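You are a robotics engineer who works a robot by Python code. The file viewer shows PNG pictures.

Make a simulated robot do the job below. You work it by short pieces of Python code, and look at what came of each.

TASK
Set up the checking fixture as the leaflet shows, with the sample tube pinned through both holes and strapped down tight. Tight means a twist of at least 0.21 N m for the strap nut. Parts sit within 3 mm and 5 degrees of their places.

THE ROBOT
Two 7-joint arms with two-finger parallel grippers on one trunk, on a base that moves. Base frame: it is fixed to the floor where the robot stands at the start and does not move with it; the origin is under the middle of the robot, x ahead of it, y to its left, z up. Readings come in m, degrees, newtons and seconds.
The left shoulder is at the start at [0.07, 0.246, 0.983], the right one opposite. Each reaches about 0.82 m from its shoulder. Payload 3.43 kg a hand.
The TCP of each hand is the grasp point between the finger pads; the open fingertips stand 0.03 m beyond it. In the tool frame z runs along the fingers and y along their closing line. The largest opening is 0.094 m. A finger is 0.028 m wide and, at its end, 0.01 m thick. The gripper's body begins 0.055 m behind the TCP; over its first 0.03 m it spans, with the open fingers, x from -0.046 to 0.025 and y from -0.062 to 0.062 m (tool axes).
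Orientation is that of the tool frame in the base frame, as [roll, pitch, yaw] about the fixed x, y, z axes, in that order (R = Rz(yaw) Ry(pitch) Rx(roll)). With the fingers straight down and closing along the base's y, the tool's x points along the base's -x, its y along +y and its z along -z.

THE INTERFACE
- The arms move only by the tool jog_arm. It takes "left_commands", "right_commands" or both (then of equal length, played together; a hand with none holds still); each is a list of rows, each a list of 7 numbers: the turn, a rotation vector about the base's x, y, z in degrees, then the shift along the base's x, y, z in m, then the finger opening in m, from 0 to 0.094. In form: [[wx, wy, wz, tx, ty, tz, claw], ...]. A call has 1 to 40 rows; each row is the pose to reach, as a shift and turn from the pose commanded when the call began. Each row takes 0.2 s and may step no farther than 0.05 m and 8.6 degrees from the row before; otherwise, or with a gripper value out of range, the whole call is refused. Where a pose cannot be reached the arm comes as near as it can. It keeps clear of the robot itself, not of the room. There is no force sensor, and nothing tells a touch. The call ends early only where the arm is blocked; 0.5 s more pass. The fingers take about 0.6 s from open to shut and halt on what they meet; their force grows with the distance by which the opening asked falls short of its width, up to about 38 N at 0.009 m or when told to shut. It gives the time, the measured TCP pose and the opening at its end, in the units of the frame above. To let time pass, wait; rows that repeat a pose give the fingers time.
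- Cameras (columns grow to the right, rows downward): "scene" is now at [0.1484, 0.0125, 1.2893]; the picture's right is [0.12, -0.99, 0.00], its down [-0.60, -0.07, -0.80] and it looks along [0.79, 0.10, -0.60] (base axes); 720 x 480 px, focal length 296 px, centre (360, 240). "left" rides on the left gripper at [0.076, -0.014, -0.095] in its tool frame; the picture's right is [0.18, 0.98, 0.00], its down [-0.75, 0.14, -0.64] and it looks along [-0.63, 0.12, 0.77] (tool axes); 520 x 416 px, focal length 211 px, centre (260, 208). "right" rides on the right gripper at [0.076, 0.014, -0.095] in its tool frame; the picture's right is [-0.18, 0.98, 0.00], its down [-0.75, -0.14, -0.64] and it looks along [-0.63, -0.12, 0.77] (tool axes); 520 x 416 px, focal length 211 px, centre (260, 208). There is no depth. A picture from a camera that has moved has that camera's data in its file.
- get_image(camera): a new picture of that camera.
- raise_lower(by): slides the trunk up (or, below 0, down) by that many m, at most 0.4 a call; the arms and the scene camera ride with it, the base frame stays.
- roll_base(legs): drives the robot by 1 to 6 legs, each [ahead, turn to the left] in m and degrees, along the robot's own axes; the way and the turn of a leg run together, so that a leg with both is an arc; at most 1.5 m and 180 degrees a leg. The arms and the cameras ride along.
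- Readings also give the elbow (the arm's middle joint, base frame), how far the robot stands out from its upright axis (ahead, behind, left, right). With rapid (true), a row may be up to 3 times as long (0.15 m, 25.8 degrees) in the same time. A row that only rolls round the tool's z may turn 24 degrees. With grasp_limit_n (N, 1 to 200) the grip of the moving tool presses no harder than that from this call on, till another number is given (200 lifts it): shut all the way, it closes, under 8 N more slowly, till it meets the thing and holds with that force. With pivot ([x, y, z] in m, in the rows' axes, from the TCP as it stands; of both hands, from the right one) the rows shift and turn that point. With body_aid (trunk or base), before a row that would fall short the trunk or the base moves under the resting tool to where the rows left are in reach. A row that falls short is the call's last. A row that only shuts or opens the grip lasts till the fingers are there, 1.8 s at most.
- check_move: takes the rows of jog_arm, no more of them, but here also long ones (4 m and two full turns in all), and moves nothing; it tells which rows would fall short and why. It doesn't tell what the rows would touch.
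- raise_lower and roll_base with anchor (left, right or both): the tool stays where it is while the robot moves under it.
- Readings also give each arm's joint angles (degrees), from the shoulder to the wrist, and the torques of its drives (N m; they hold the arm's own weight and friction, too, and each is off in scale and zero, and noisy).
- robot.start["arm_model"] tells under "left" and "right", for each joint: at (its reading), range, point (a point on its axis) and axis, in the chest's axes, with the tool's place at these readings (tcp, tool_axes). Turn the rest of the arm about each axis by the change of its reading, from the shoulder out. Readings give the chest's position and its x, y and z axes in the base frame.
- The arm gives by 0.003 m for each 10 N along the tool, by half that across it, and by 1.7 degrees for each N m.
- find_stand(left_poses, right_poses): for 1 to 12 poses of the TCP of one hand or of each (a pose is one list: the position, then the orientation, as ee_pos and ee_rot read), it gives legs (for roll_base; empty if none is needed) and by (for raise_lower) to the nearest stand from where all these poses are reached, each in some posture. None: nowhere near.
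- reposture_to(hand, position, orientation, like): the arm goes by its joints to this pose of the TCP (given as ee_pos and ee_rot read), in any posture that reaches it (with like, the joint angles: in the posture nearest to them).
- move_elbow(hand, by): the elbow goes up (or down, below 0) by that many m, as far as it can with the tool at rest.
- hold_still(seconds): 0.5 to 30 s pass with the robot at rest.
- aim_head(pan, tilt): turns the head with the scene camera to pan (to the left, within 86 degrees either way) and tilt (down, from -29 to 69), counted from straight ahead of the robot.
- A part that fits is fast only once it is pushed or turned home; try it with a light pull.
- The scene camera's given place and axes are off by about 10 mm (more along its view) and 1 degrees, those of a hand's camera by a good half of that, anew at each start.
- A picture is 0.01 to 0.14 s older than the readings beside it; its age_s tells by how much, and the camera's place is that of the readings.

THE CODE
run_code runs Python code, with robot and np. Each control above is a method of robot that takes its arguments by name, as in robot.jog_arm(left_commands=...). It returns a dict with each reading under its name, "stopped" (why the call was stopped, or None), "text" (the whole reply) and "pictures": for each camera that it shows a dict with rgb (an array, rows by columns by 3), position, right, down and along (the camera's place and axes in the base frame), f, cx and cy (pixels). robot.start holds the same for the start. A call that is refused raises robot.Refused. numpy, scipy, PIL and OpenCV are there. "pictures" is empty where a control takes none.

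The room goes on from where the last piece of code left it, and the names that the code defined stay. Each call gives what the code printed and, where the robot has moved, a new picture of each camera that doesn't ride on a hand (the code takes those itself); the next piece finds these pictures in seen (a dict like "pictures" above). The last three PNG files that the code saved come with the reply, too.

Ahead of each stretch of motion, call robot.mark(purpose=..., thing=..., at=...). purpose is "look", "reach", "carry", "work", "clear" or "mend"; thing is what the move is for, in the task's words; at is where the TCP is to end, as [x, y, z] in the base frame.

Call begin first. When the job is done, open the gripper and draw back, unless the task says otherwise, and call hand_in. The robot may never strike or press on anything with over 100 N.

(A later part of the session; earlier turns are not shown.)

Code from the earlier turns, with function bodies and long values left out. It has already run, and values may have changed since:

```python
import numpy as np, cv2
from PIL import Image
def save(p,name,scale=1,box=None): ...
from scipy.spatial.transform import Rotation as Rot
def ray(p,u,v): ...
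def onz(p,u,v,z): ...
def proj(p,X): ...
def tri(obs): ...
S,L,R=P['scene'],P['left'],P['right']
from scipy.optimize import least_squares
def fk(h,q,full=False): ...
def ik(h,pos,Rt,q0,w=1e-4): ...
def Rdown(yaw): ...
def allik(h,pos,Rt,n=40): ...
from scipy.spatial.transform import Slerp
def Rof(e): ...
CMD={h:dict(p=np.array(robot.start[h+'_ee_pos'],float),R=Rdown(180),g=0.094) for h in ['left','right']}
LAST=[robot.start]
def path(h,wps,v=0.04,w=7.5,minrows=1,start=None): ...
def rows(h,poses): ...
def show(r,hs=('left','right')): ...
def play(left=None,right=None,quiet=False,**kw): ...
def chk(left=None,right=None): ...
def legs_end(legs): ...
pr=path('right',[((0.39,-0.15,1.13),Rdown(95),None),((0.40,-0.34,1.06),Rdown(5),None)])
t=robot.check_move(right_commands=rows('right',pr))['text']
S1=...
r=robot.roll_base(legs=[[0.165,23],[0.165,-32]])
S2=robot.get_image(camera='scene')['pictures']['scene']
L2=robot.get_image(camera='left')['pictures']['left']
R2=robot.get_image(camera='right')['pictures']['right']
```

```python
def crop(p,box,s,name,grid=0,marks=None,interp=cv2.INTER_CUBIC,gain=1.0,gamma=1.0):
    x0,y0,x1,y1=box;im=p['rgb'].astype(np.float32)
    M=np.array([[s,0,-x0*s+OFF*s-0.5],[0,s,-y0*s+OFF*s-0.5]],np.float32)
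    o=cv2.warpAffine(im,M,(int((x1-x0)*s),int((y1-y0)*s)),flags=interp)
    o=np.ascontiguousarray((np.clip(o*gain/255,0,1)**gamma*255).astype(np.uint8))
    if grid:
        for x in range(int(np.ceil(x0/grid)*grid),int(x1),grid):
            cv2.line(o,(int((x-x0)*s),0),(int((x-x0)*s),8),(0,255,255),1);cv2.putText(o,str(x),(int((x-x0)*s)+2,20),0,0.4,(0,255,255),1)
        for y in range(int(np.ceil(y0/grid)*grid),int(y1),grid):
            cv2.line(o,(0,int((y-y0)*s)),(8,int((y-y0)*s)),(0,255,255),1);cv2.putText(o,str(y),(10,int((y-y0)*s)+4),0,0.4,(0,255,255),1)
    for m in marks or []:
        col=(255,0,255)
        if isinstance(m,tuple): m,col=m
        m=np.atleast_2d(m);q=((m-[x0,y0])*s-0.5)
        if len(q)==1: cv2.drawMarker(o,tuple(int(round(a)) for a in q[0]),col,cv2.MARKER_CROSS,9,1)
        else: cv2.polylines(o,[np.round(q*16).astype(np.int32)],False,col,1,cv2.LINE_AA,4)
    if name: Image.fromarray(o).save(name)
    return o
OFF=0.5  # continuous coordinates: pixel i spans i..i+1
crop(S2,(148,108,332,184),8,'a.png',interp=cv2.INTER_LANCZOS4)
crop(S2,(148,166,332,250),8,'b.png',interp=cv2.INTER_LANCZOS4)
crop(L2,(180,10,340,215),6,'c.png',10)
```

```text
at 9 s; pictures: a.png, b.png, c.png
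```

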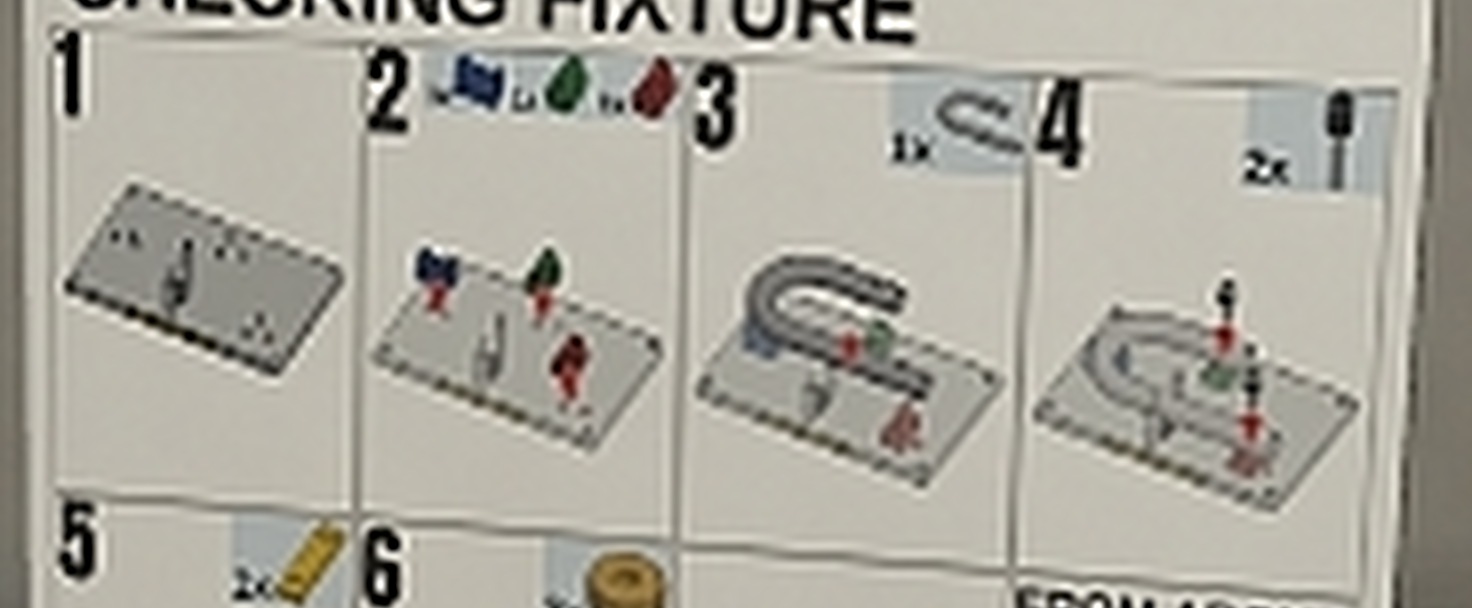

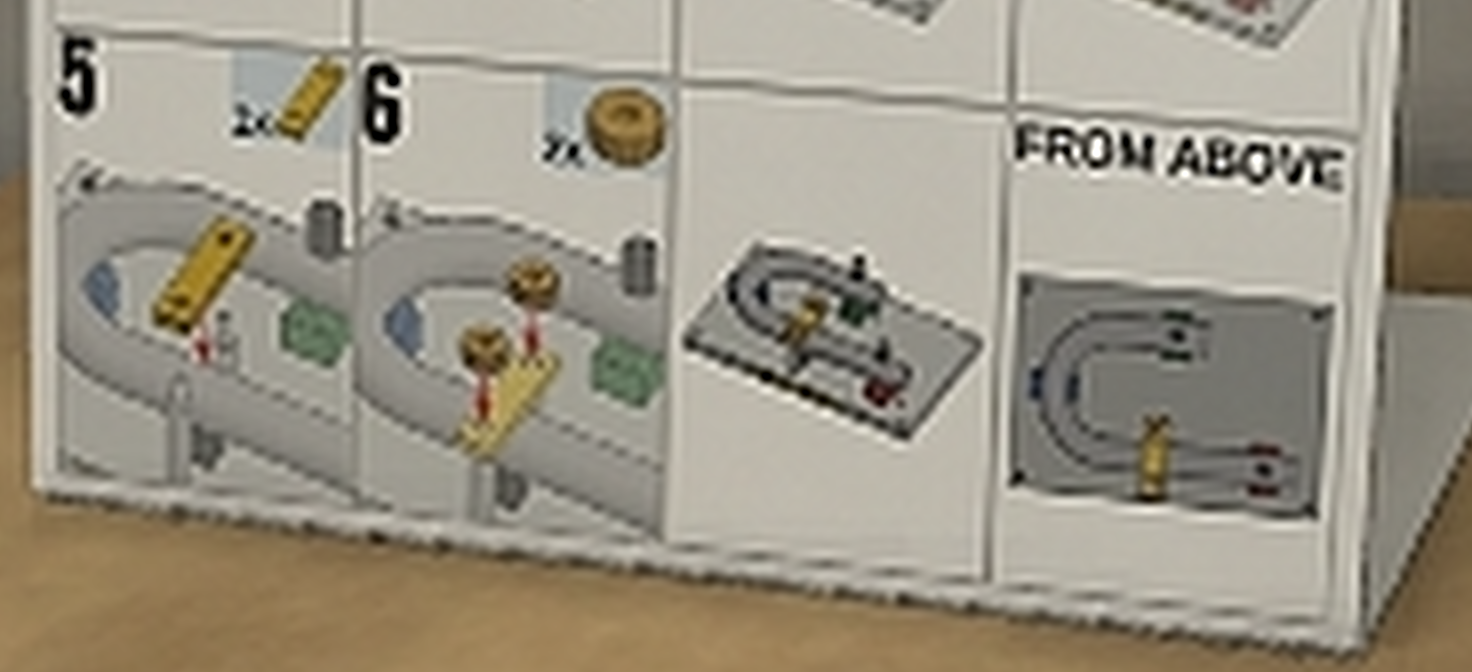

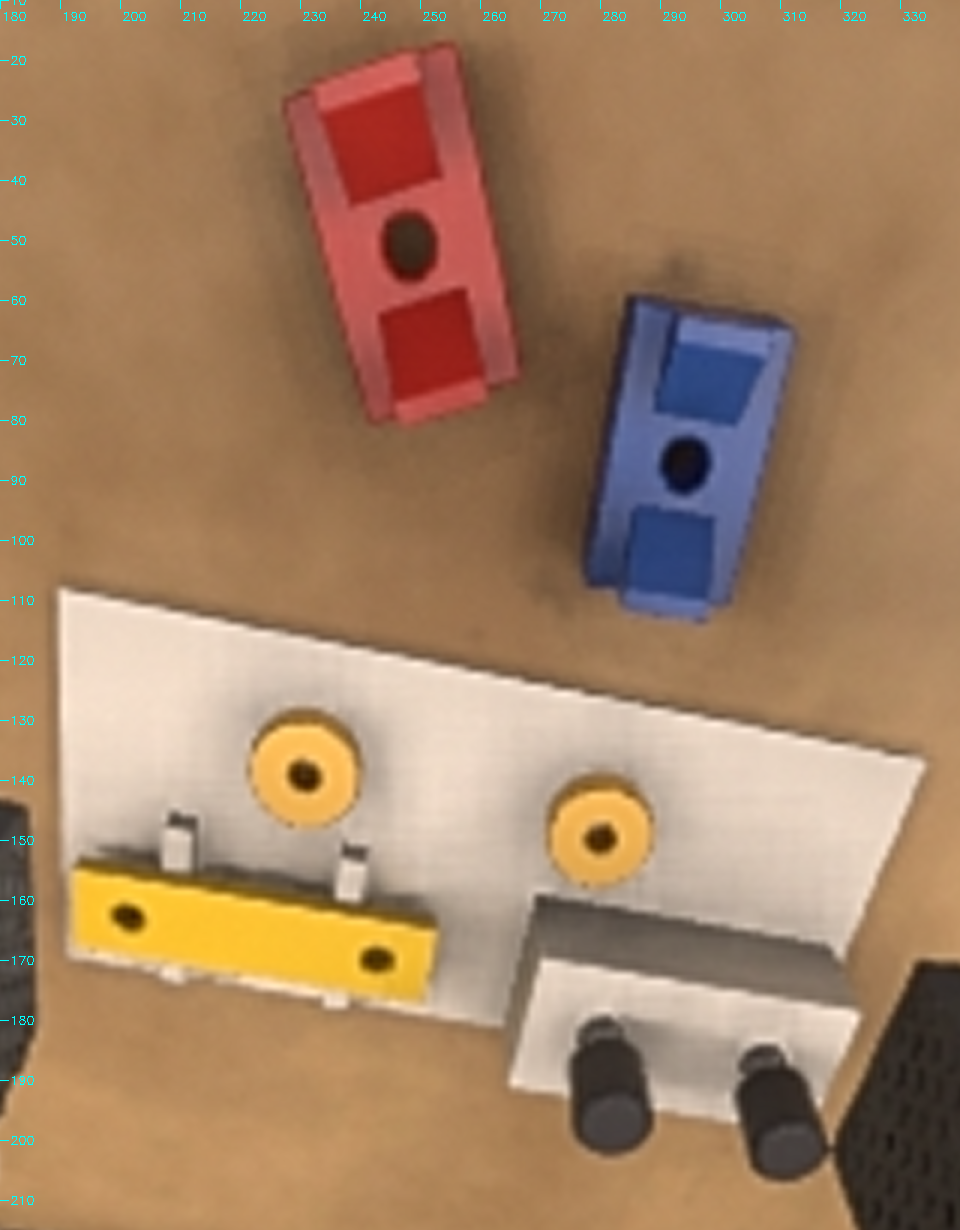

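```python
crop(S2,(130,262,310,440),6,'a.png',10)
crop(S2,(300,262,480,478),5,'b.png',10)
crop(S2,(30,232,230,398),6,'c.png',10)
```

```text
at 9 s; pictures: a.png, b.png, c.png
```

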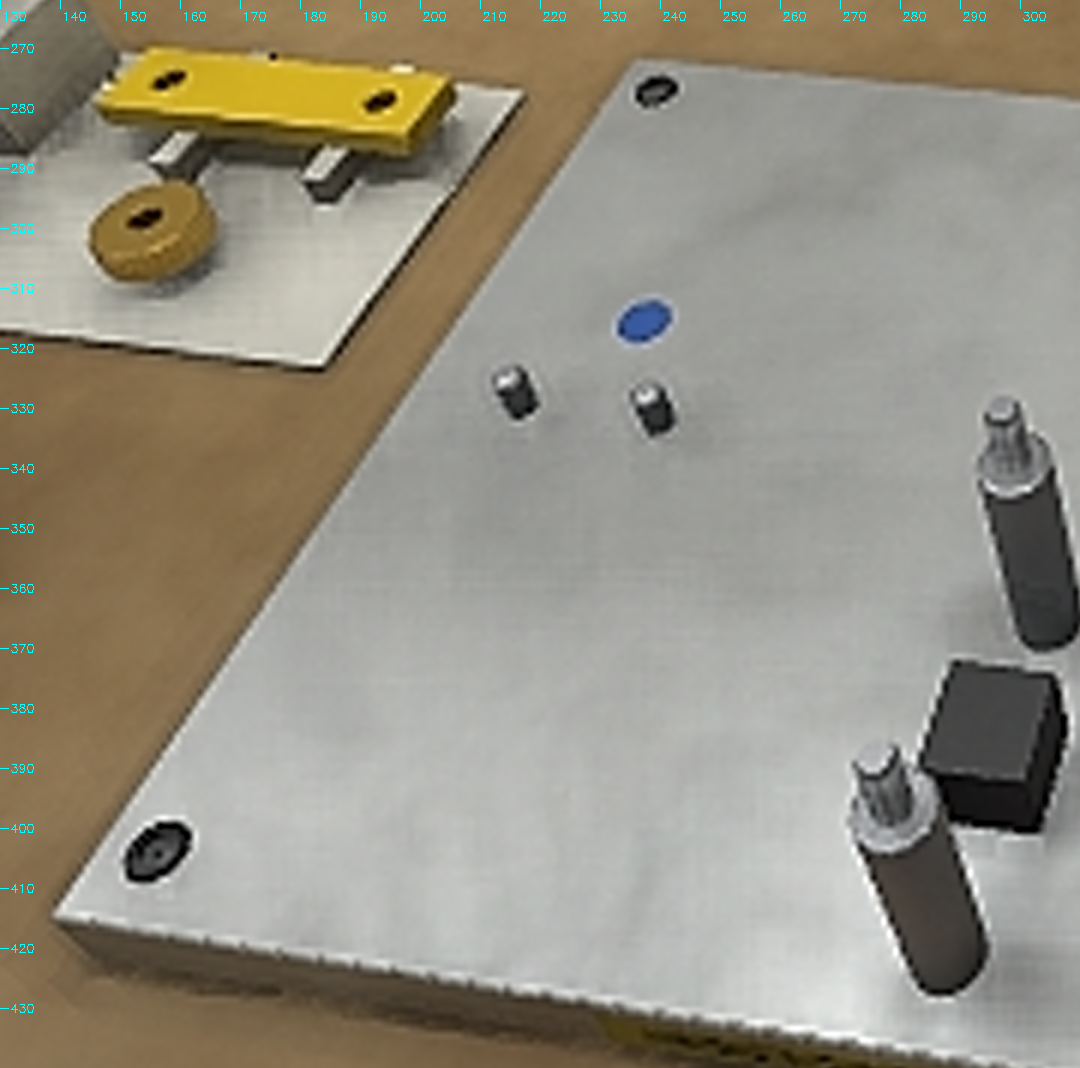

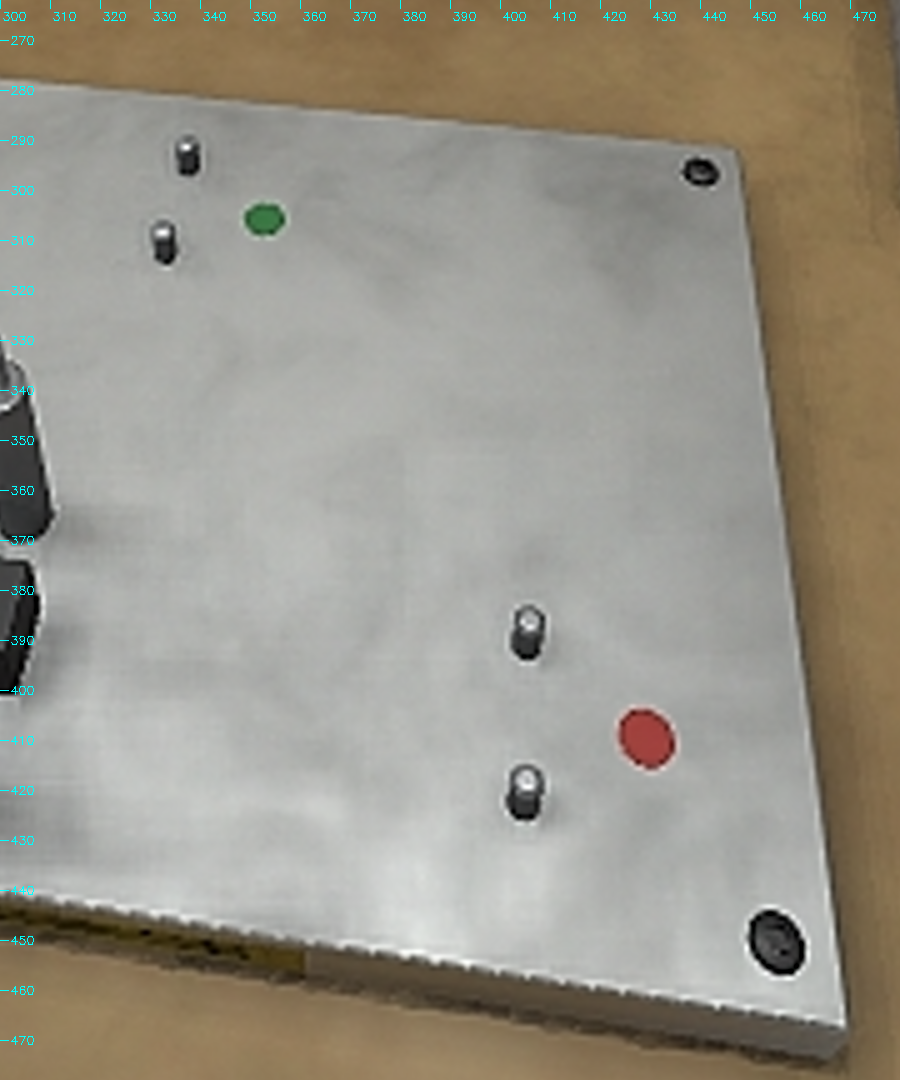

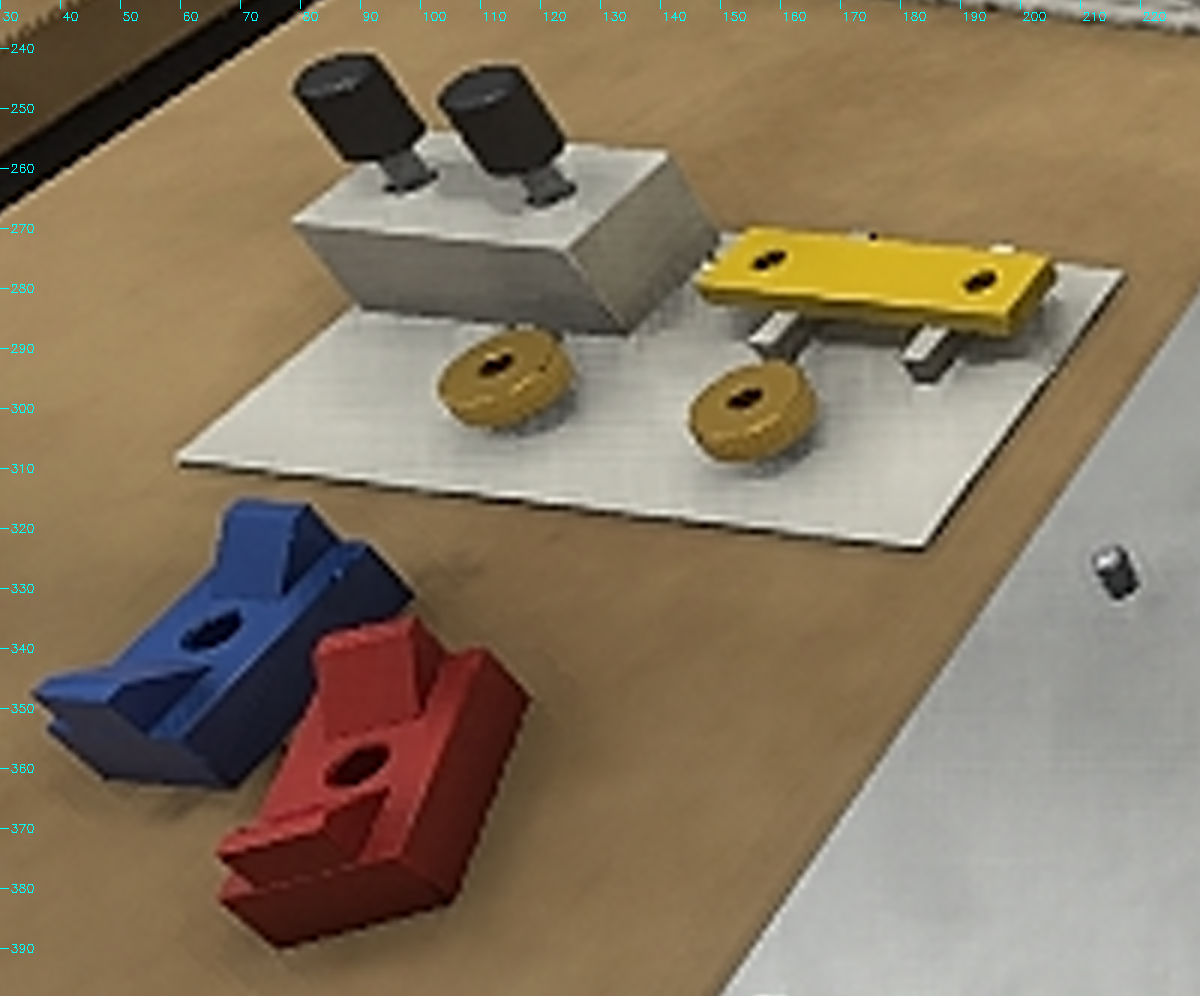

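```python
from scipy import ndimage as ndi
def blob(p,u,v,r,dark=False):
    im=p['rgb'].astype(float);H,W=im.shape[:2]
    for it in range(3):
        x0,x1,y0,y1=max(int(u-r-2),0),min(int(u+r+3),W),max(int(v-r-2),0),min(int(v+r+3),H)
        s=im[y0:y1,x0:x1];yy,xx=np.mgrid[y0:y1,x0:x1]+0.5
        d=np.hypot(xx-u,yy-v)
        bg=np.median(s[(d>r-0.7)&(d<r+0.7)],0)
        inn=s[d<r*0.6];dist=np.linalg.norm(inn-bg,axis=1)
        fg=np.median(inn[dist>=np.percentile(dist,65)],0)
        a=((s-bg)@(fg-bg))/((fg-bg)@(fg-bg))
        w=np.clip((a-0.2)/0.55,0,1)*(d<r+0.7)
        lab,n=ndi.label(w>0.5)
        k=np.argmax([((lab==i+1)*(d<r*0.7)).sum() for i in range(n)])+1
        m=ndi.binary_fill_holes(lab==k)
        w=np.where(ndi.binary_erosion(m),1,w)*ndi.binary_dilation(m,np.ones((3,3)))
        u,v=(w*xx).sum()/w.sum(),(w*yy).sum()/w.sum()
    return float(u),float(v)
IM={};OBS={}
def addim(name,p,cam):
    IM[name]=dict(p);IM[name]['cam']=cam;OBS.setdefault(name,{})
def ob(name,pt,u,v,r=None,sig=None):
    if r: u2,v2=blob(IM[name],u,v,r)
    else: u2,v2=u,v
    if r and np.hypot(u2-u,v2-v)>2.0: print('moved',name,pt,u,v,round(u2,1),round(v2,1))
    OBS[name][pt]=(u2,v2,sig or (0.2 if r else 0.45))
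for n,p,c in [('S1',S1,'scene'),('S2',S2,'scene'),('L0',L,'left'),('R0',R,'right'),('L2',L2,'left'),('R2',R2,'right')]: addim(n,p,c)
for a in [('dB',237.5,315.5,7),('dG',353,305.7,6.5),('dR',429.4,409.7,9),('sBL',239.3,277,5),('sBR',440.2,296.3,5.5),('sFL',156.4,403.7,8),('sFR',455.3,450.4,9),
  ('n1',112.7,292.3,4),('n2',154,298.3,4),('st1',158.2,275.2,4),('st2',193.4,278.8,4),('hB',65.3,337.2,7),('hR',89.5,359.5,7),('hG',578.2,382.5,7),('th1',493.3,277,4.5),('th2',567,247.7,4.5)]: ob('S2',*a)
for a in [('trFL',59,308.5),('trFR',184.2,323),('trBR',217.5,277),('pFL',138.7,414.3),('pFR',469.2,467),('pBR',447.8,291.8),('pBL',235.8,271.8),('pbFL',78.7,268.8),('pbFR',124.3,273),('pbBR',141,257.2)]: ob('S2',*a)
for a in [('dB',122.7,108.7,7.5),('n1',280,149.8,4.5),('n2',230.7,139.3,4.5),('st1',242.8,170,4.3),('st2',201.3,162.8,4.3),('hB',294.3,87.4,6.5),('hR',248.2,51,8)]: ob('L2',*a)
for a in [('trFL',334,136.7),('trFR',189.8,108),('trBR',191.4,169.7),('pbFL',323.2,178.8),('pbFR',270,169.7),('pbBR',264.8,191)]: ob('L2',*a)
for a in [('dR',64,186,7.5),('sFR',96.5,205,6),('hG',176.2,134.7,7.5)]: ob('R2',*a)
for a in [('dR',420.7,250.3,5.5),('dG',381.5,206.3,4.5),('sFR',432.2,265.3,5),('sFL',265,234.3,4.5),('sBR',441,206.3,3.5),('sBL',308.3,189.5,3.5)]: ob('S1',*a)
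for a in [('dR',248.3,223.7,4.5),('dG',291,258.3,4),('sFR',236.3,212.3,4),('sBR',243.7,267.5,3)]: ob('R0',*a)
MOUNT={c:np.zeros(6) for c in ['scene','left','right']};PTS={};DP={}
def corr(p,m,dp=None):
    B=np.array([p['right'],p['down'],p['along']]).T
    U,_,Vt=np.linalg.svd(B);B=U@Vt
    if dp is not None: m=m+dp
    B2=B@Rot.from_rotvec(m[3:]).as_matrix()
    q=dict(p);q['position']=p['position']+B@m[:3];q['right'],q['down'],q['along']=B2.T
    return q
def C(name): return corr(IM[name],MOUNT[IM[name]['cam']],DP.get(name))
PSIG={'scene':np.array([.0008]*3+[np.radians(.06)]*3),'left':np.array([.0004]*3+[np.radians(.06)]*3),'right':np.array([.0004]*3+[np.radians(.06)]*3)}
PLANE=['dB','dG','dR','sBL','sBR','sFL','sFR','pFL','pFR','pBR','pBL']
EXTRA=[]
def BA(verbose=True):
    ims=[n for n in IM if OBS[n]]
    cnt={}
    for n in ims:
        for k in OBS[n]: cnt[k]=cnt.get(k,0)+1
    pts=[k for k in cnt if cnt[k]>1 or k in PLANE]
    for k in pts:
        if k not in PTS:
            o=[(C(n),*OBS[n][k][:2]) for n in ims if k in OBS[n]]
            PTS[k]=tri(o)[0] if len(o)>1 else onz(*o[0],0.88)
    cams=list(MOUNT)
    x0=np.r_[np.concatenate([MOUNT[c] for c in cams]),np.concatenate([DP.get(n,np.zeros(6)) for n in ims]),np.concatenate([PTS[k] for k in pts])]
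    def unpack(x):
        M={c:x[6*i:6*i+6] for i,c in enumerate(cams)};D={n:x[18+6*i:24+6*i] for i,n in enumerate(ims)}
        o=18+6*len(ims);X={k:x[o+3*i:o+3*i+3] for i,k in enumerate(pts)};return M,D,X
    def f(x):
        M,D,X=unpack(x);res=[]
        for n in ims:
            q=corr(IM[n],M[IM[n]['cam']],D[n]);ks=[k for k in OBS[n] if k in X]
            if ks:
                o=np.array([OBS[n][k] for k in ks]);res.append(((proj(q,np.array([X[k] for k in ks]))-o[:,:2])/o[:,2:]).ravel())
            res.append(D[n]/PSIG[IM[n]['cam']])
        for c in cams: res.append(M[c]/(np.array([.006,.006,.009]+[np.radians(.7)]*3)*(1 if c=='scene' else .55)))
        z=np.array([X[k][2] for k in PLANE if k in X]);res.append((z-z.mean())/0.0003)
        for e in EXTRA: res.append(np.atleast_1d(e(M,X)))
        return np.concatenate(res)
    s=least_squares(f,x0,x_scale=1e-3,loss='soft_l1',f_scale=2.0)
    M,D,X=unpack(s.x);MOUNT.update(M);DP.update(D);PTS.update(X)
    sd=np.sqrt(np.diag(np.linalg.inv(s.jac.T@s.jac)));sM,sD,sX=unpack(sd)
    for c in cams: print(c,np.round(M[c][:3]*1e3,1),np.round(np.degrees(M[c][3:]),2),'sd',np.round(sM[c][:3]*1e3,1),np.round(np.degrees(sM[c][3:]),2))
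    for n in ims:
        e={k:proj(C(n),X[k])-OBS[n][k][:2] for k in OBS[n] if k in X}
        if e: print(n,'rms %.2f'%np.sqrt(np.mean(np.square(list(e.values())))),np.round(D[n][:3]*1e3,1),np.round(np.degrees(D[n][3:]),2),{k:np.round(v,1).tolist() for k,v in e.items() if np.abs(v).max()>2.5*OBS[n][k][2]})
    if verbose:
        for k in pts:
            if verbose is True or k in verbose: print(k,X[k],np.round(sX[k]*1e3,1))
BA()
```

```text
scene [-0.2  3.5 15.8] [-0.47 -0.79  0.05] sd [2.1 2.8 2.3] [0.16 0.19 0.17]
left [-0.1  2.3 -2.1] [-0.17  0.12 -0.15] sd [2.6 2.7 2.9] [0.33 0.31 0.21]
right [ 5.  -1.6 -2. ] [0.56 0.16 0.3 ] sd [1.9 2.3 2.7] [0.22 0.22 0.23]
S1 rms 0.06 [ 0.1 -0.1  0.2] [-0.    0.    0.01] {}
S2 rms 0.07 [-0.1  0.1 -0.1] [ 0.   -0.01 -0.01] {}
R0 rms 0.06 [ 0. -0. -0.] [ 0.01  0.01 -0.  ] {}
L2 rms 0.10 [-0.  0. -0.] [-0.  0. -0.] {}
R2 rms 0.05 [ 0.  0. -0.] [ 0.   -0.01  0.01] {}
dR [ 0.6451 -0.0438  0.8864] [0.9 1.1 3.4]
dG [0.8117 0.0506 0.8864] [1.6 1.5 3.4]
sFR [ 0.6014 -0.064   0.8866] [0.8 1.  3.4]
sFL [0.6603 0.3003 0.8864] [1.7 2.  3.4]
sBR [ 0.8285 -0.1006  0.8865] [1.6 1.4 3.4]
sBL [0.8864 0.2639 0.8865] [2.4 2.1 3.4]
dB [0.7967 0.2398 0.8865] [1.9 1.9 3.4]
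n1 [0.8531 0.4782 0.8865] [2.6 2.8 3.5]
n2 [0.8378 0.3967 0.8866] [2.4 2.4 3.4]
st1 [0.8907 0.4155 0.8912] [2.6 2.6 3.4]
st2 [0.8791 0.3447 0.8915] [2.4 2.3 3.4]
hB [0.7602 0.4886 0.8897] [2.4 2.7 3.5]
hR [0.7221 0.4254 0.8896] [2.1 2.4 3.4]
hG [ 0.6729 -0.2453  0.8886] [0.9 1.  3.6]
trFL [0.8342 0.5683 0.8701] [3.  3.5 4. ]
trFR [0.7976 0.3335 0.8688] [2.2 2.2 3.5]
trBR [0.9062 0.3171 0.8689] [2.6 2.4 3.7]
pFL [0.6485 0.3156 0.8865] [1.8 2.2 3.4]
pFR [ 0.5861 -0.0748  0.8865] [0.9 1.2 3.4]
pBR [ 0.8388 -0.1165  0.8865] [1.9 1.6 3.4]
pBL [0.9014 0.2751 0.8865] [2.7 2.4 3.4]
pbFL [0.8931 0.5542 0.9094] [3.2 3.4 3.8]
pbFR [0.8782 0.4617 0.9102] [2.8 2.8 3.6]
pbBR [0.9206 0.4552 0.9113] [3.  2.8 3.6]
at 9 s; pictures: none, as the robot has not moved
```

```python
from scipy.spatial import ConvexHull
def samp(p,uv):
    if 'f32' not in p: p['f32']=cv2.GaussianBlur(p['rgb'].astype(np.float32),(0,0),0.5)
    uv=np.asarray(uv)
    return np.stack([ndi.map_coordinates(p['f32'][...,c],[uv[...,1]-.5,uv[...,0]-.5],order=3 if False else 1,mode='nearest') for c in range(3)],-1)
def hidden(o,X,hulls,eps=0.0004):
    hid=np.zeros(len(X),bool)
    for eq in hulls:
        d=o-X;a=X@eq[:,:3].T+eq[:,3]+eps;b=d@eq[:,:3].T
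        with np.errstate(divide='ignore',invalid='ignore'): t=-a/b
        t0=np.where(b<0,t,-np.inf).max(1);t1=np.where(b>0,t,np.inf).min(1)
        hid|=(np.maximum(t0,0)<np.minimum(t1,1))
    return hid
def seg(a,b,n=10,m=0.12):
    t=np.linspace(m,1-m,n)[:,None];a=np.array(a,float);b=np.array(b,float)
    return np.hstack([a+(b-a)*t,np.tile((b-a)/np.linalg.norm(b-a),(n,1))])
def circ(c,r,n=24):
    t=np.arange(n)*2*np.pi/n
    return np.c_[c[0]+r*np.cos(t),c[1]+r*np.sin(t),np.full(n,c[2]),-np.sin(t),np.cos(t),np.zeros(n)]
def xf(E,Rm,t): return np.c_[E[:,:3]@Rm.T+t,E[:,3:]@Rm.T]
def Rz(a): return Rot.from_euler('z',a,degrees=True).as_matrix()
def nest(s):
    Lh,Wh,H,wh,h,a,b,rh=s;E=[]
    for z in (0,H):
        for sg in (1,-1):
            E.append(seg((-Lh,sg*Wh,z),(Lh,sg*Wh,z),20,.05))
            if z==0: E.append(seg((sg*Lh,-Wh,z),(sg*Lh,Wh,z)))
            else: E+= [seg((sg*Lh,wh,z),(sg*Lh,Wh,z),3,.3),seg((sg*Lh,-wh,z),(sg*Lh,-Wh,z),3,.3)]
    V=[np.array([(x,y,z) for x in (-Lh,Lh) for y in (-Wh,Wh) for z in (0,H)])]
    for sx in (1,-1):
        for sy in (1,-1):
            E+=[seg((sx*Lh,sy*Wh,0),(sx*Lh,sy*Wh,H),6,.2),seg((sx*a,sy*wh,H),(sx*b,sy*wh,H+h),7,.15),seg((sx*a,sy*wh,H),(sx*Lh,sy*wh,H),5,.3),seg((sx*Lh,sy*wh,H),(sx*Lh,sy*wh,H+h),4,.25)]
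        E+=[seg((sx*x,-wh,z),(sx*x,wh,z),7,.15) for x,z in [(a,H),(b,H+h),(Lh,H+h)]]
        V.append(np.array([(sx*x,y,z) for y in (-wh,wh) for x,z in [(a,H),(b,H+h),(Lh,H+h),(Lh,H),(a,H-.003),(Lh,H-.003)]]))
    E.append(circ((0,0,H),rh))
    return np.vstack(E),V
def findedges(p,E,vis,rng_,mask=None,thr=5):
    uv=proj(p,E[:,:3]);t=proj(p,E[:,:3]+1e-4*E[:,3:])-uv;t/=np.linalg.norm(t,axis=1)[:,None]+1e-12;n=np.c_[-t[:,1],t[:,0]]
    s=np.arange(-rng_-1.2,rng_+1.21,0.1)
    I=sum(samp(p,uv[:,None]+s[None,:,None]*n[:,None]+k*t[:,None]) for k in (-.6,0,.6))/3
    g=np.linalg.norm(I[:,10:]-I[:,:-10],axis=2);s2=s[5:-5]
    g=ndi.gaussian_filter1d(g,2.5,axis=1,mode='nearest')
    pk=np.zeros_like(g,bool);pk[:,1:-1]=(g[:,1:-1]>=g[:,2:])&(g[:,1:-1]>g[:,:-2])
    sc=g*pk*np.exp(-0.5*(s2/(rng_*0.9))**2)
    k=sc.argmax(1);ii=np.arange(len(k));gm=g[ii,k]
    H_,W_=p['rgb'].shape[:2]
    ok=vis&pk[ii,k]&(gm>thr)&(abs(s2[k])<=rng_)&(uv[:,0]>2)&(uv[:,0]<W_-2)&(uv[:,1]>2)&(uv[:,1]<H_-2)
    if mask is not None: ok&=~mask[np.clip(uv[:,1].astype(int),0,H_-1),np.clip(uv[:,0].astype(int),0,W_-1)]
    return ok,uv+s2[k][:,None]*n,n,np.clip(gm/25,0.3,1)
def efit(model,x0,views,scale,ranges=(3,2,1.5,1,1),prior=None,thr=5,quiet=False):
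    """model(x,view)-> E, list of vertex sets (occluders) in the frame of the view's pose"""
    x=np.array(x0,float);scale=np.array(scale,float)
    for rg in ranges:
        D=[]
        for p in views:
            E,V=model(x,p);vis=~hidden(p['position'],E[:,:3],[ConvexHull(v).equations for v in V+p.get('occ',[])])
            D.append(findedges(p,E,vis,rg,p.get('mask'),thr))
        def f(y):
            res=[]
            for p,(ok,uv,n,w) in zip(views,D):
                E,_=model(y,p);res.append((((proj(p,E[ok,:3])-uv[ok])*n[ok]).sum(1))*w[ok]/0.3)
            res.append((y-x0)/scale if prior is None else prior(y))
            return np.concatenate(res)
        s=least_squares(f,x,x_scale=scale,loss='cauchy',f_scale=1.0*max(1,rg));x=s.x
    sd=np.sqrt(np.diag(np.linalg.pinv(s.jac.T@s.jac)))
    if not quiet: print('edges',[int(d[0].sum()) for d in D],'med px %.2f'%(np.median(abs(s.fun))*0.3))
    return x,sd
def overlay(p,model,x,s=8,pad=10,name=None,box=None,**kw):
    E,V=model(x,p);vis=~hidden(p['position'],E[:,:3],[ConvexHull(v).equations for v in V+p.get('occ',[])])
    uv=proj(p,E[vis,:3])
    if box is None: box=(int(uv[:,0].min()-pad),int(uv[:,1].min()-pad),int(uv[:,0].max()+pad),int(uv[:,1].max()+pad))
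    o=crop(p,box,s,None,**kw)
    for q in (uv-box[:2])*s-.5: cv2.circle(o,(int(round(q[0]*16)),int(round(q[1]*16))),22,(255,255,0),-1,cv2.LINE_AA,4)
    if name: Image.fromarray(o).save(name)
    return o
def montage(ims,name):
    H=max(i.shape[0] for i in ims)
    Image.fromarray(np.hstack([np.pad(i,((0,H-i.shape[0]),(0,4),(0,0))) for i in ims])).save(name)
l2,s2,r2=C('L2'),C('S2'),C('R2')
cs=[onz(l2,*u,0.8895) for u in [(227,26.5),(256,17),(266.7,73),(241.3,80.5)]];print(np.array(cs),np.linalg.norm(cs[0]-cs[1]),np.linalg.norm(cs[2]-cs[1]))
print('cheek',tri([(l2,232.3,24.3),(s2,82,369)])[0],tri([(l2,249.3,18.5),(s2,66.3,374)])[0], tri([(l2,246,63),(s2,99.5,352)])[0])
print([onz(l2,*u,0.8895) for u in [(238.5,44),(253.5,39.5),(284.7,59),(312.3,64),(302,110.5)]])
print([onz(s2,*u,0.866) for u in [(77,390),(105,382.5),(118.5,348),(563,394),(592,416.5),(598.5,411)]])
```

```text
[[0.6995 0.4004 0.8895]
 [0.69   0.4345 0.8895]
 [0.7446 0.4498 0.8895]
 [0.7543 0.4159 0.8895]] 0.03538674181227307 0.05666220539023118
cheek [0.6976 0.4085 0.9076] [0.6924 0.4271 0.9049] [0.7351 0.4221 0.8872]
[array([0.7154, 0.4134, 0.8895]), array([0.7104, 0.4318, 0.8895]), array([0.7286, 0.472 , 0.8895]), array([0.7327, 0.5083, 0.8895]), array([0.7896, 0.5041, 0.8895])]
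[array([0.6909, 0.4343, 0.866 ]), array([0.7006, 0.4022, 0.866 ]), array([0.7554, 0.4174, 0.866 ]), array([ 0.6692, -0.2327,  0.866 ]), array([ 0.6405, -0.2537,  0.866 ]), array([ 0.6468, -0.2663,  0.866 ])]
at 9 s; pictures: none, as the robot has not moved
```

```python
def nestpose(s,pose):
    E,V=nest(s);Rm=Rz(pose[3]);t=np.array(pose[:3])
    return xf(E,Rm,t),[v@Rm.T+t for v in V]
m=lambda x,p: nestpose(x[4:],x[:4])
s0=[.029,.0175,.022,.010,.015,.011,.024,.0055]
sc=[.003,.003,.003,5]+[.002]*8
NX={};o=[]
for k,x0,vs in [('R',[.7225,.4254,.867,15.5],[l2,s2]),('B',[.7605,.4886,.867,-5.5],[l2,s2]),('G',[.6729,-.2453,.867,5],[r2,s2])]:
    x,sd=efit(m,np.r_[x0,s0],vs,sc,ranges=(4,3,2,1.5,1,1));NX[k]=x;print(k,x[:4],x[4:]*1e3,sd[:4]*[1e3,1e3,1e3,1])
    montage([overlay(p,m,x,s=8) for p in vs],k+'.png')
```

```text
edges [203, 204] med px 0.18
R [ 0.7221  0.4253  0.8663 16.1841] [28.4048 17.2944 23.6035  9.7807 15.2224  9.1952 24.2287  5.9971] [0.044  0.0492 0.1984 0.1448]
edges [210, 189] med px 0.15
B [ 0.7602  0.4883  0.8667 -6.2659] [28.6432 17.4609 23.2894  9.7653 15.4066  9.1043 24.2316  5.7499] [0.0554 0.0669 0.227  0.1621]
edges [87, 88] med px 0.20
G [ 0.6728 -0.2454  0.8612  3.3085] [27.1237 16.3799 27.5399 12.4344 11.8016 10.1172 26.7381  5.5295] [0.0798 0.081  0.648  0.5243]
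at 9 s; pictures: R.png, B.png, G.png
```

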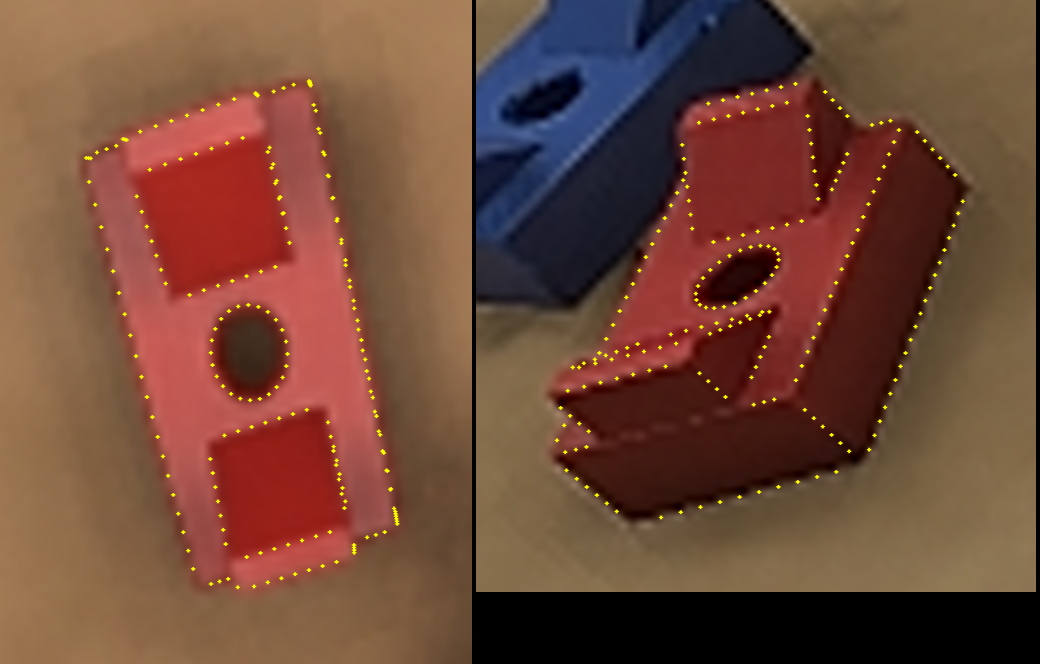

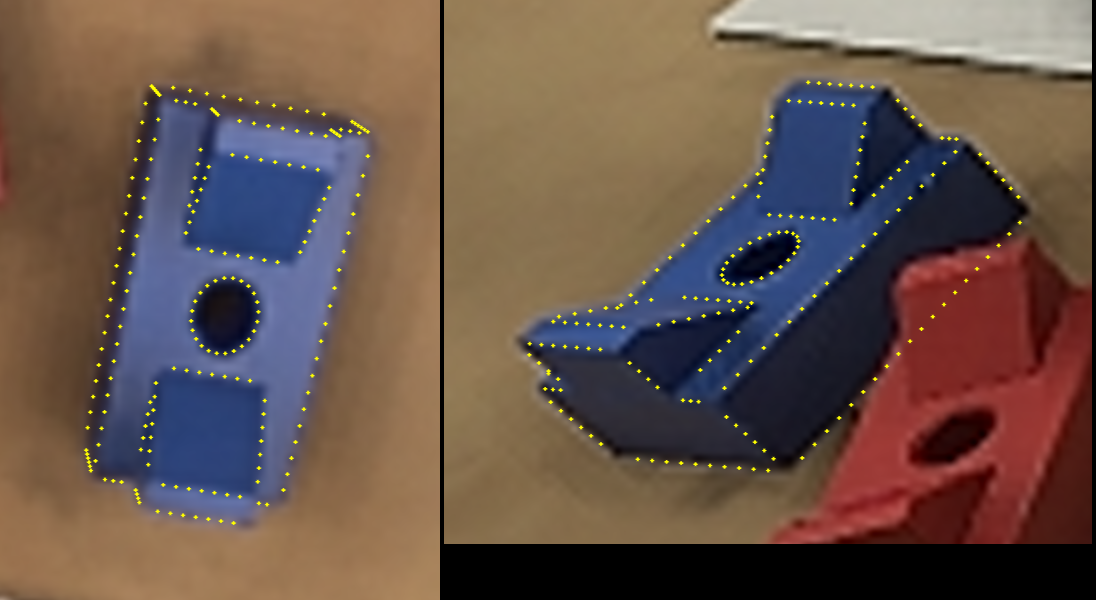

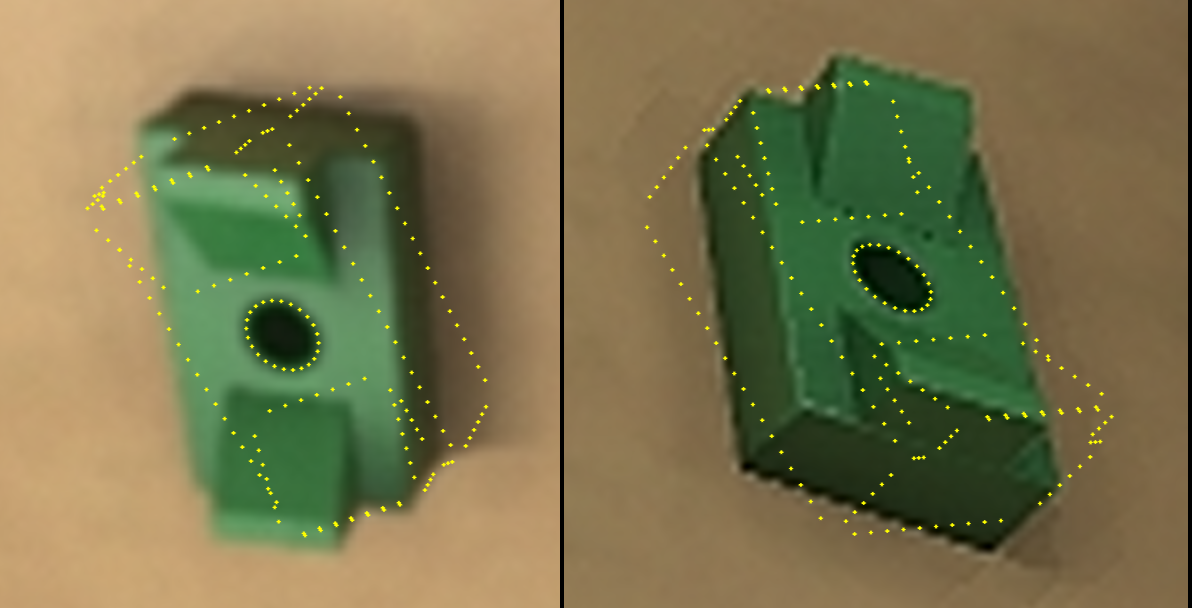

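```python
NS=(NX['R'][4:]+NX['B'][4:])/2
x,sd=efit(m,np.r_[[.6729,-.2453,.866,-20],NS],[r2,s2],sc,ranges=(4,3,2,1.5,1,1));NX['G']=x;print(x[:4],x[4:]*1e3)
o=[overlay(p,m,x,s=7) for p in [r2,s2]]
def cylE(p,c,r,z0,z1,n=8,top=True,bot=True,nc=20):
    d=p['position'][:2]-np.array(c[:2]);D=np.linalg.norm(d);a=np.arctan2(d[1],d[0]);b=np.arccos(min(r/D,1))
    E=[seg((c[0]+r*np.cos(a+s*b),c[1]+r*np.sin(a+s*b),z0),(c[0]+r*np.cos(a+s*b),c[1]+r*np.sin(a+s*b),z1),n,.15) for s in (1,-1)]
    if top: E.append(circ((c[0],c[1],z1),r,nc))
    if bot: E.append(circ((c[0],c[1],z0),r,nc))
    return np.vstack(E),np.vstack([circ((c[0],c[1],z),r,16)[:,:3] for z in (z0,z1)])
ZP=PTS['dB'][2]
def dowels(x,p):
    # x: cx,cy,yaw,half spacing,r,h,z0
    E=[];V=[]
    for s in (1,-1):
        c=x[:2]+s*x[3]*np.array([np.cos(np.radians(x[2])),np.sin(np.radians(x[2]))])
        e,v=cylE(p,c,x[4],x[6],x[6]+x[5],n=6,nc=16);E.append(e);V.append(v)
    return np.vstack(E),V
DX={}
o2=[]
for k,a,b,vs in [('B',(216.7,329.5),(239.6,332.3),[s2,l2]),('G',(337.8,295.5),(333,312.5),[s2,l2]),('R',(405.6,391),(405,423),[s2,r2])]:
    A,B=onz(s2,*a,ZP),onz(s2,*b,ZP);d=A-B
    x0=np.r_[(A+B)[:2]/2,np.degrees(np.arctan2(d[1],d[0])),np.linalg.norm(d)/2,.004,.01,ZP]
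    x,sd=efit(dowels,x0,vs,[.002,.002,3,.002,.001,.003,.0003],ranges=(2,1.5,1,1));DX[k]=x;print(k,x[:3],x[3:]*1e3)
    o2.append(np.vstack([cv2.resize(overlay(p,dowels,x,s=10,box=tuple(np.r_[proj(p,np.r_[x[:2],ZP+.005])-[22,25],proj(p,np.r_[x[:2],ZP+.005])+[22,25]].astype(int))),(440,500)) for p in vs]))
montage(o,'a.png');montage(o2,'b.png')
crop(S2,(465,195,590,315),8,'c.png',10)
```

```text
edges [201, 193] med px 0.16
[  0.6729  -0.2455   0.8659 -21.9787] [28.6391 17.7217 23.0206  9.7631 15.0732  5.124  24.1384  5.5138]
edges [74, 76] med px 0.11
B [ 0.7672  0.2445 80.9873] [ 18.9309   3.9042  12.8602 886.7666]
edges [76, 65] med px 0.11
G [ 0.8166  0.0802 -9.5208] [ 18.9945   3.9129  12.4857 886.9503]
edges [70, 71] med px 0.19
R [ 0.6499 -0.0141 -9.1332] [ 19.019    3.7898   6.8195 886.8721]
at 9 s; pictures: a.png, b.png, c.png
```

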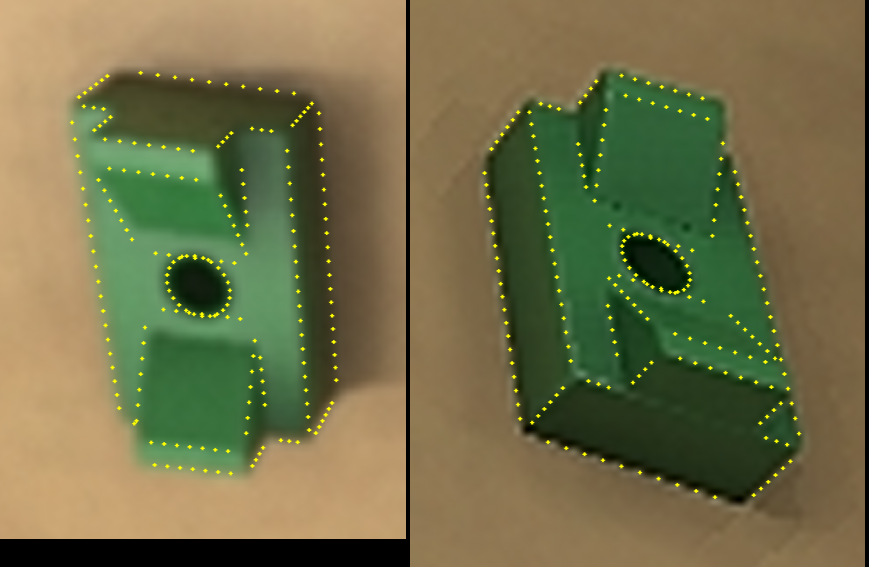

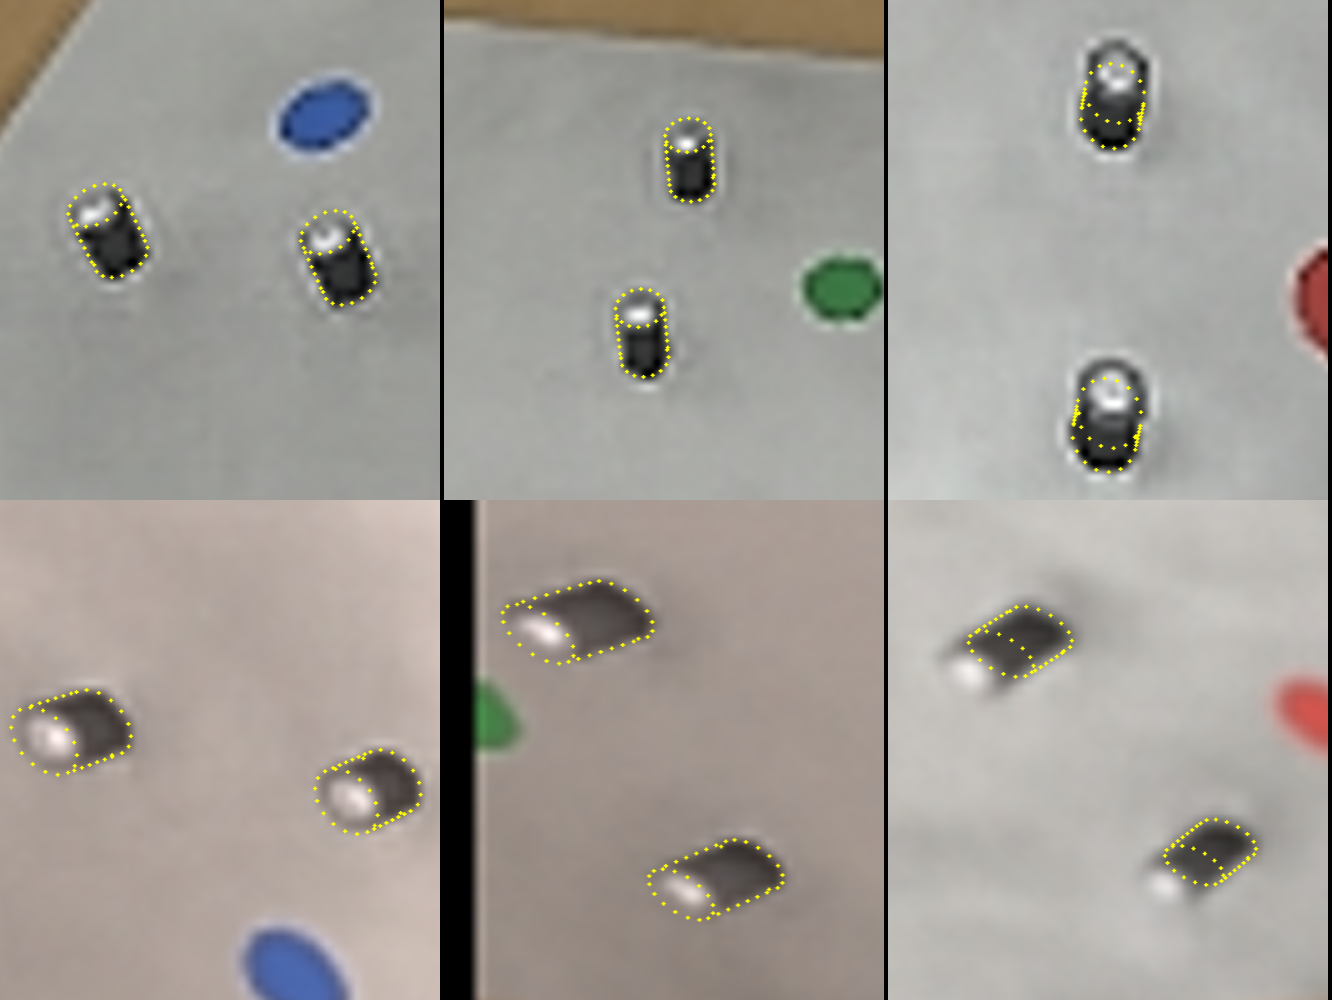

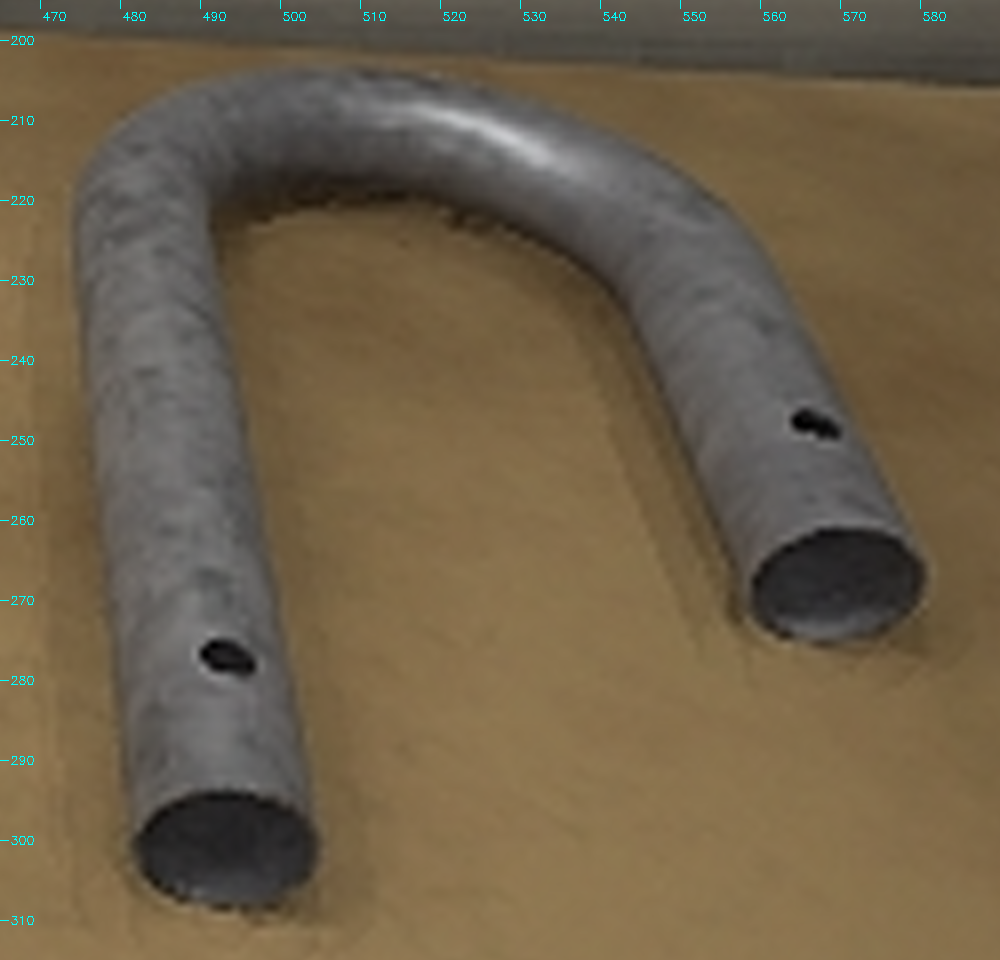

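```python
def tubeC(s,n=60):
    Rb,l1,l2=s[:3]  # local: x along the legs towards the open ends, long leg at y=-Rb
    a=np.linspace(np.pi/2,3*np.pi/2,n//2)[1:-1]
    t2=np.linspace(l2,0,n//5);t1=np.linspace(0,l1,n//3)
    Pc=np.vstack([np.c_[t2,np.full(len(t2),Rb)],np.c_[Rb*np.cos(a),Rb*np.sin(a)],np.c_[t1,np.full(len(t1),-Rb)]])
    T=np.vstack([np.tile([-1,0],(len(t2),1)),np.c_[-np.sin(a),np.cos(a)],np.tile([1,0],(len(t1),1))])
    return np.c_[Pc,np.zeros(len(Pc))],np.c_[T,np.zeros(len(T))]
def tubeE(Rm,t,s,p,n=90):
    Rb,l1,l2,r,e1,e2,rh=s
    Pc,T=tubeC(s,n);Pc=Pc@Rm.T+t;T=T@Rm.T
    d=p['position']-Pc;d-=T*(d*T).sum(1)[:,None];D=np.linalg.norm(d,axis=1)[:,None];d/=D;b=np.cross(T,d);c=np.clip(r/D,0,1)
    E=[np.c_[Pc+r*(c*d+sg*np.sqrt(1-c*c)*b),T] for sg in (1,-1)]
    a=np.arange(24)*2*np.pi/24
    for l,y,e in [(l1,-Rb,e1),(l2,Rb,e2)]:
        E.append(xf(np.c_[np.full(24,l),y+r*np.cos(a),r*np.sin(a),0*a,-np.sin(a),np.cos(a)],Rm,t))
        h=circ((l-e,y,0),rh,16);h[:,2]=np.sqrt(r*r-(h[:,1]-y)**2);E.append(xf(h,Rm,t))
    V=[]
    for l,y in [(l1,-Rb),(l2,Rb)]:
        V.append(np.vstack([np.c_[np.full(24,xx),y+r*.96*np.cos(a),r*.96*np.sin(a)] for xx in (0,l)])@Rm.T+t)
    return np.vstack(E),V
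ZT=0.8663
h1=onz(s2,*OBS['S2']['th1'][:2],ZT+.04);h2=onz(s2,*OBS['S2']['th2'][:2],ZT+.04);print(h1,h2,np.linalg.norm(h1-h2))
print('nest dist',np.linalg.norm(DX['G'][:2]-DX['R'][:2]))
print([onz(s2,*u,ZT+.02) for u in [(493.3,301),(569.8,268),(483,225),(549,225),(512,211)]])
U=np.array([np.cos(np.radians(-9.2)),np.sin(np.radians(-9.2))]);Vv=np.array([-U[1],U[0]])
for k in DX: print(k,(DX[k][:2]-DX['R'][:2])@U,(DX[k][:2]-DX['R'][:2])@Vv)
for n,u in [('post1',(287,421.5)),('post2',(304.3,365))]:
    X=onz(s2,*u,ZP);print(n,X,(X[:2]-DX['R'][:2])@U,(X[:2]-DX['R'][:2])@Vv)
print(LAST[0]['pictures'].keys())
```

```text
[ 0.8525 -0.1974  0.9063] [ 0.9284 -0.3717  0.9063] 0.1901263990931948
nest dist 0.1915958868062699
[array([ 0.8159, -0.1884,  0.8863]), array([ 0.8929, -0.365 ,  0.8863]), array([ 1.042 , -0.2504,  0.8863]), array([ 1.0369, -0.4014,  0.8863]), array([ 1.0999, -0.3428,  0.8863])]
B 0.0744800574470874 0.2741144881909018
G 0.14950344989324343 0.11982363001970622
R 0.0 0.0
post1 [0.6359 0.1306 0.8865] -0.03691047873826146 0.14063567376005653
post2 [0.708  0.119  0.8865] 0.03609164779994951 0.14076437571008849
dict_keys([])
at 9 s; pictures: none, as the robot has not moved
```

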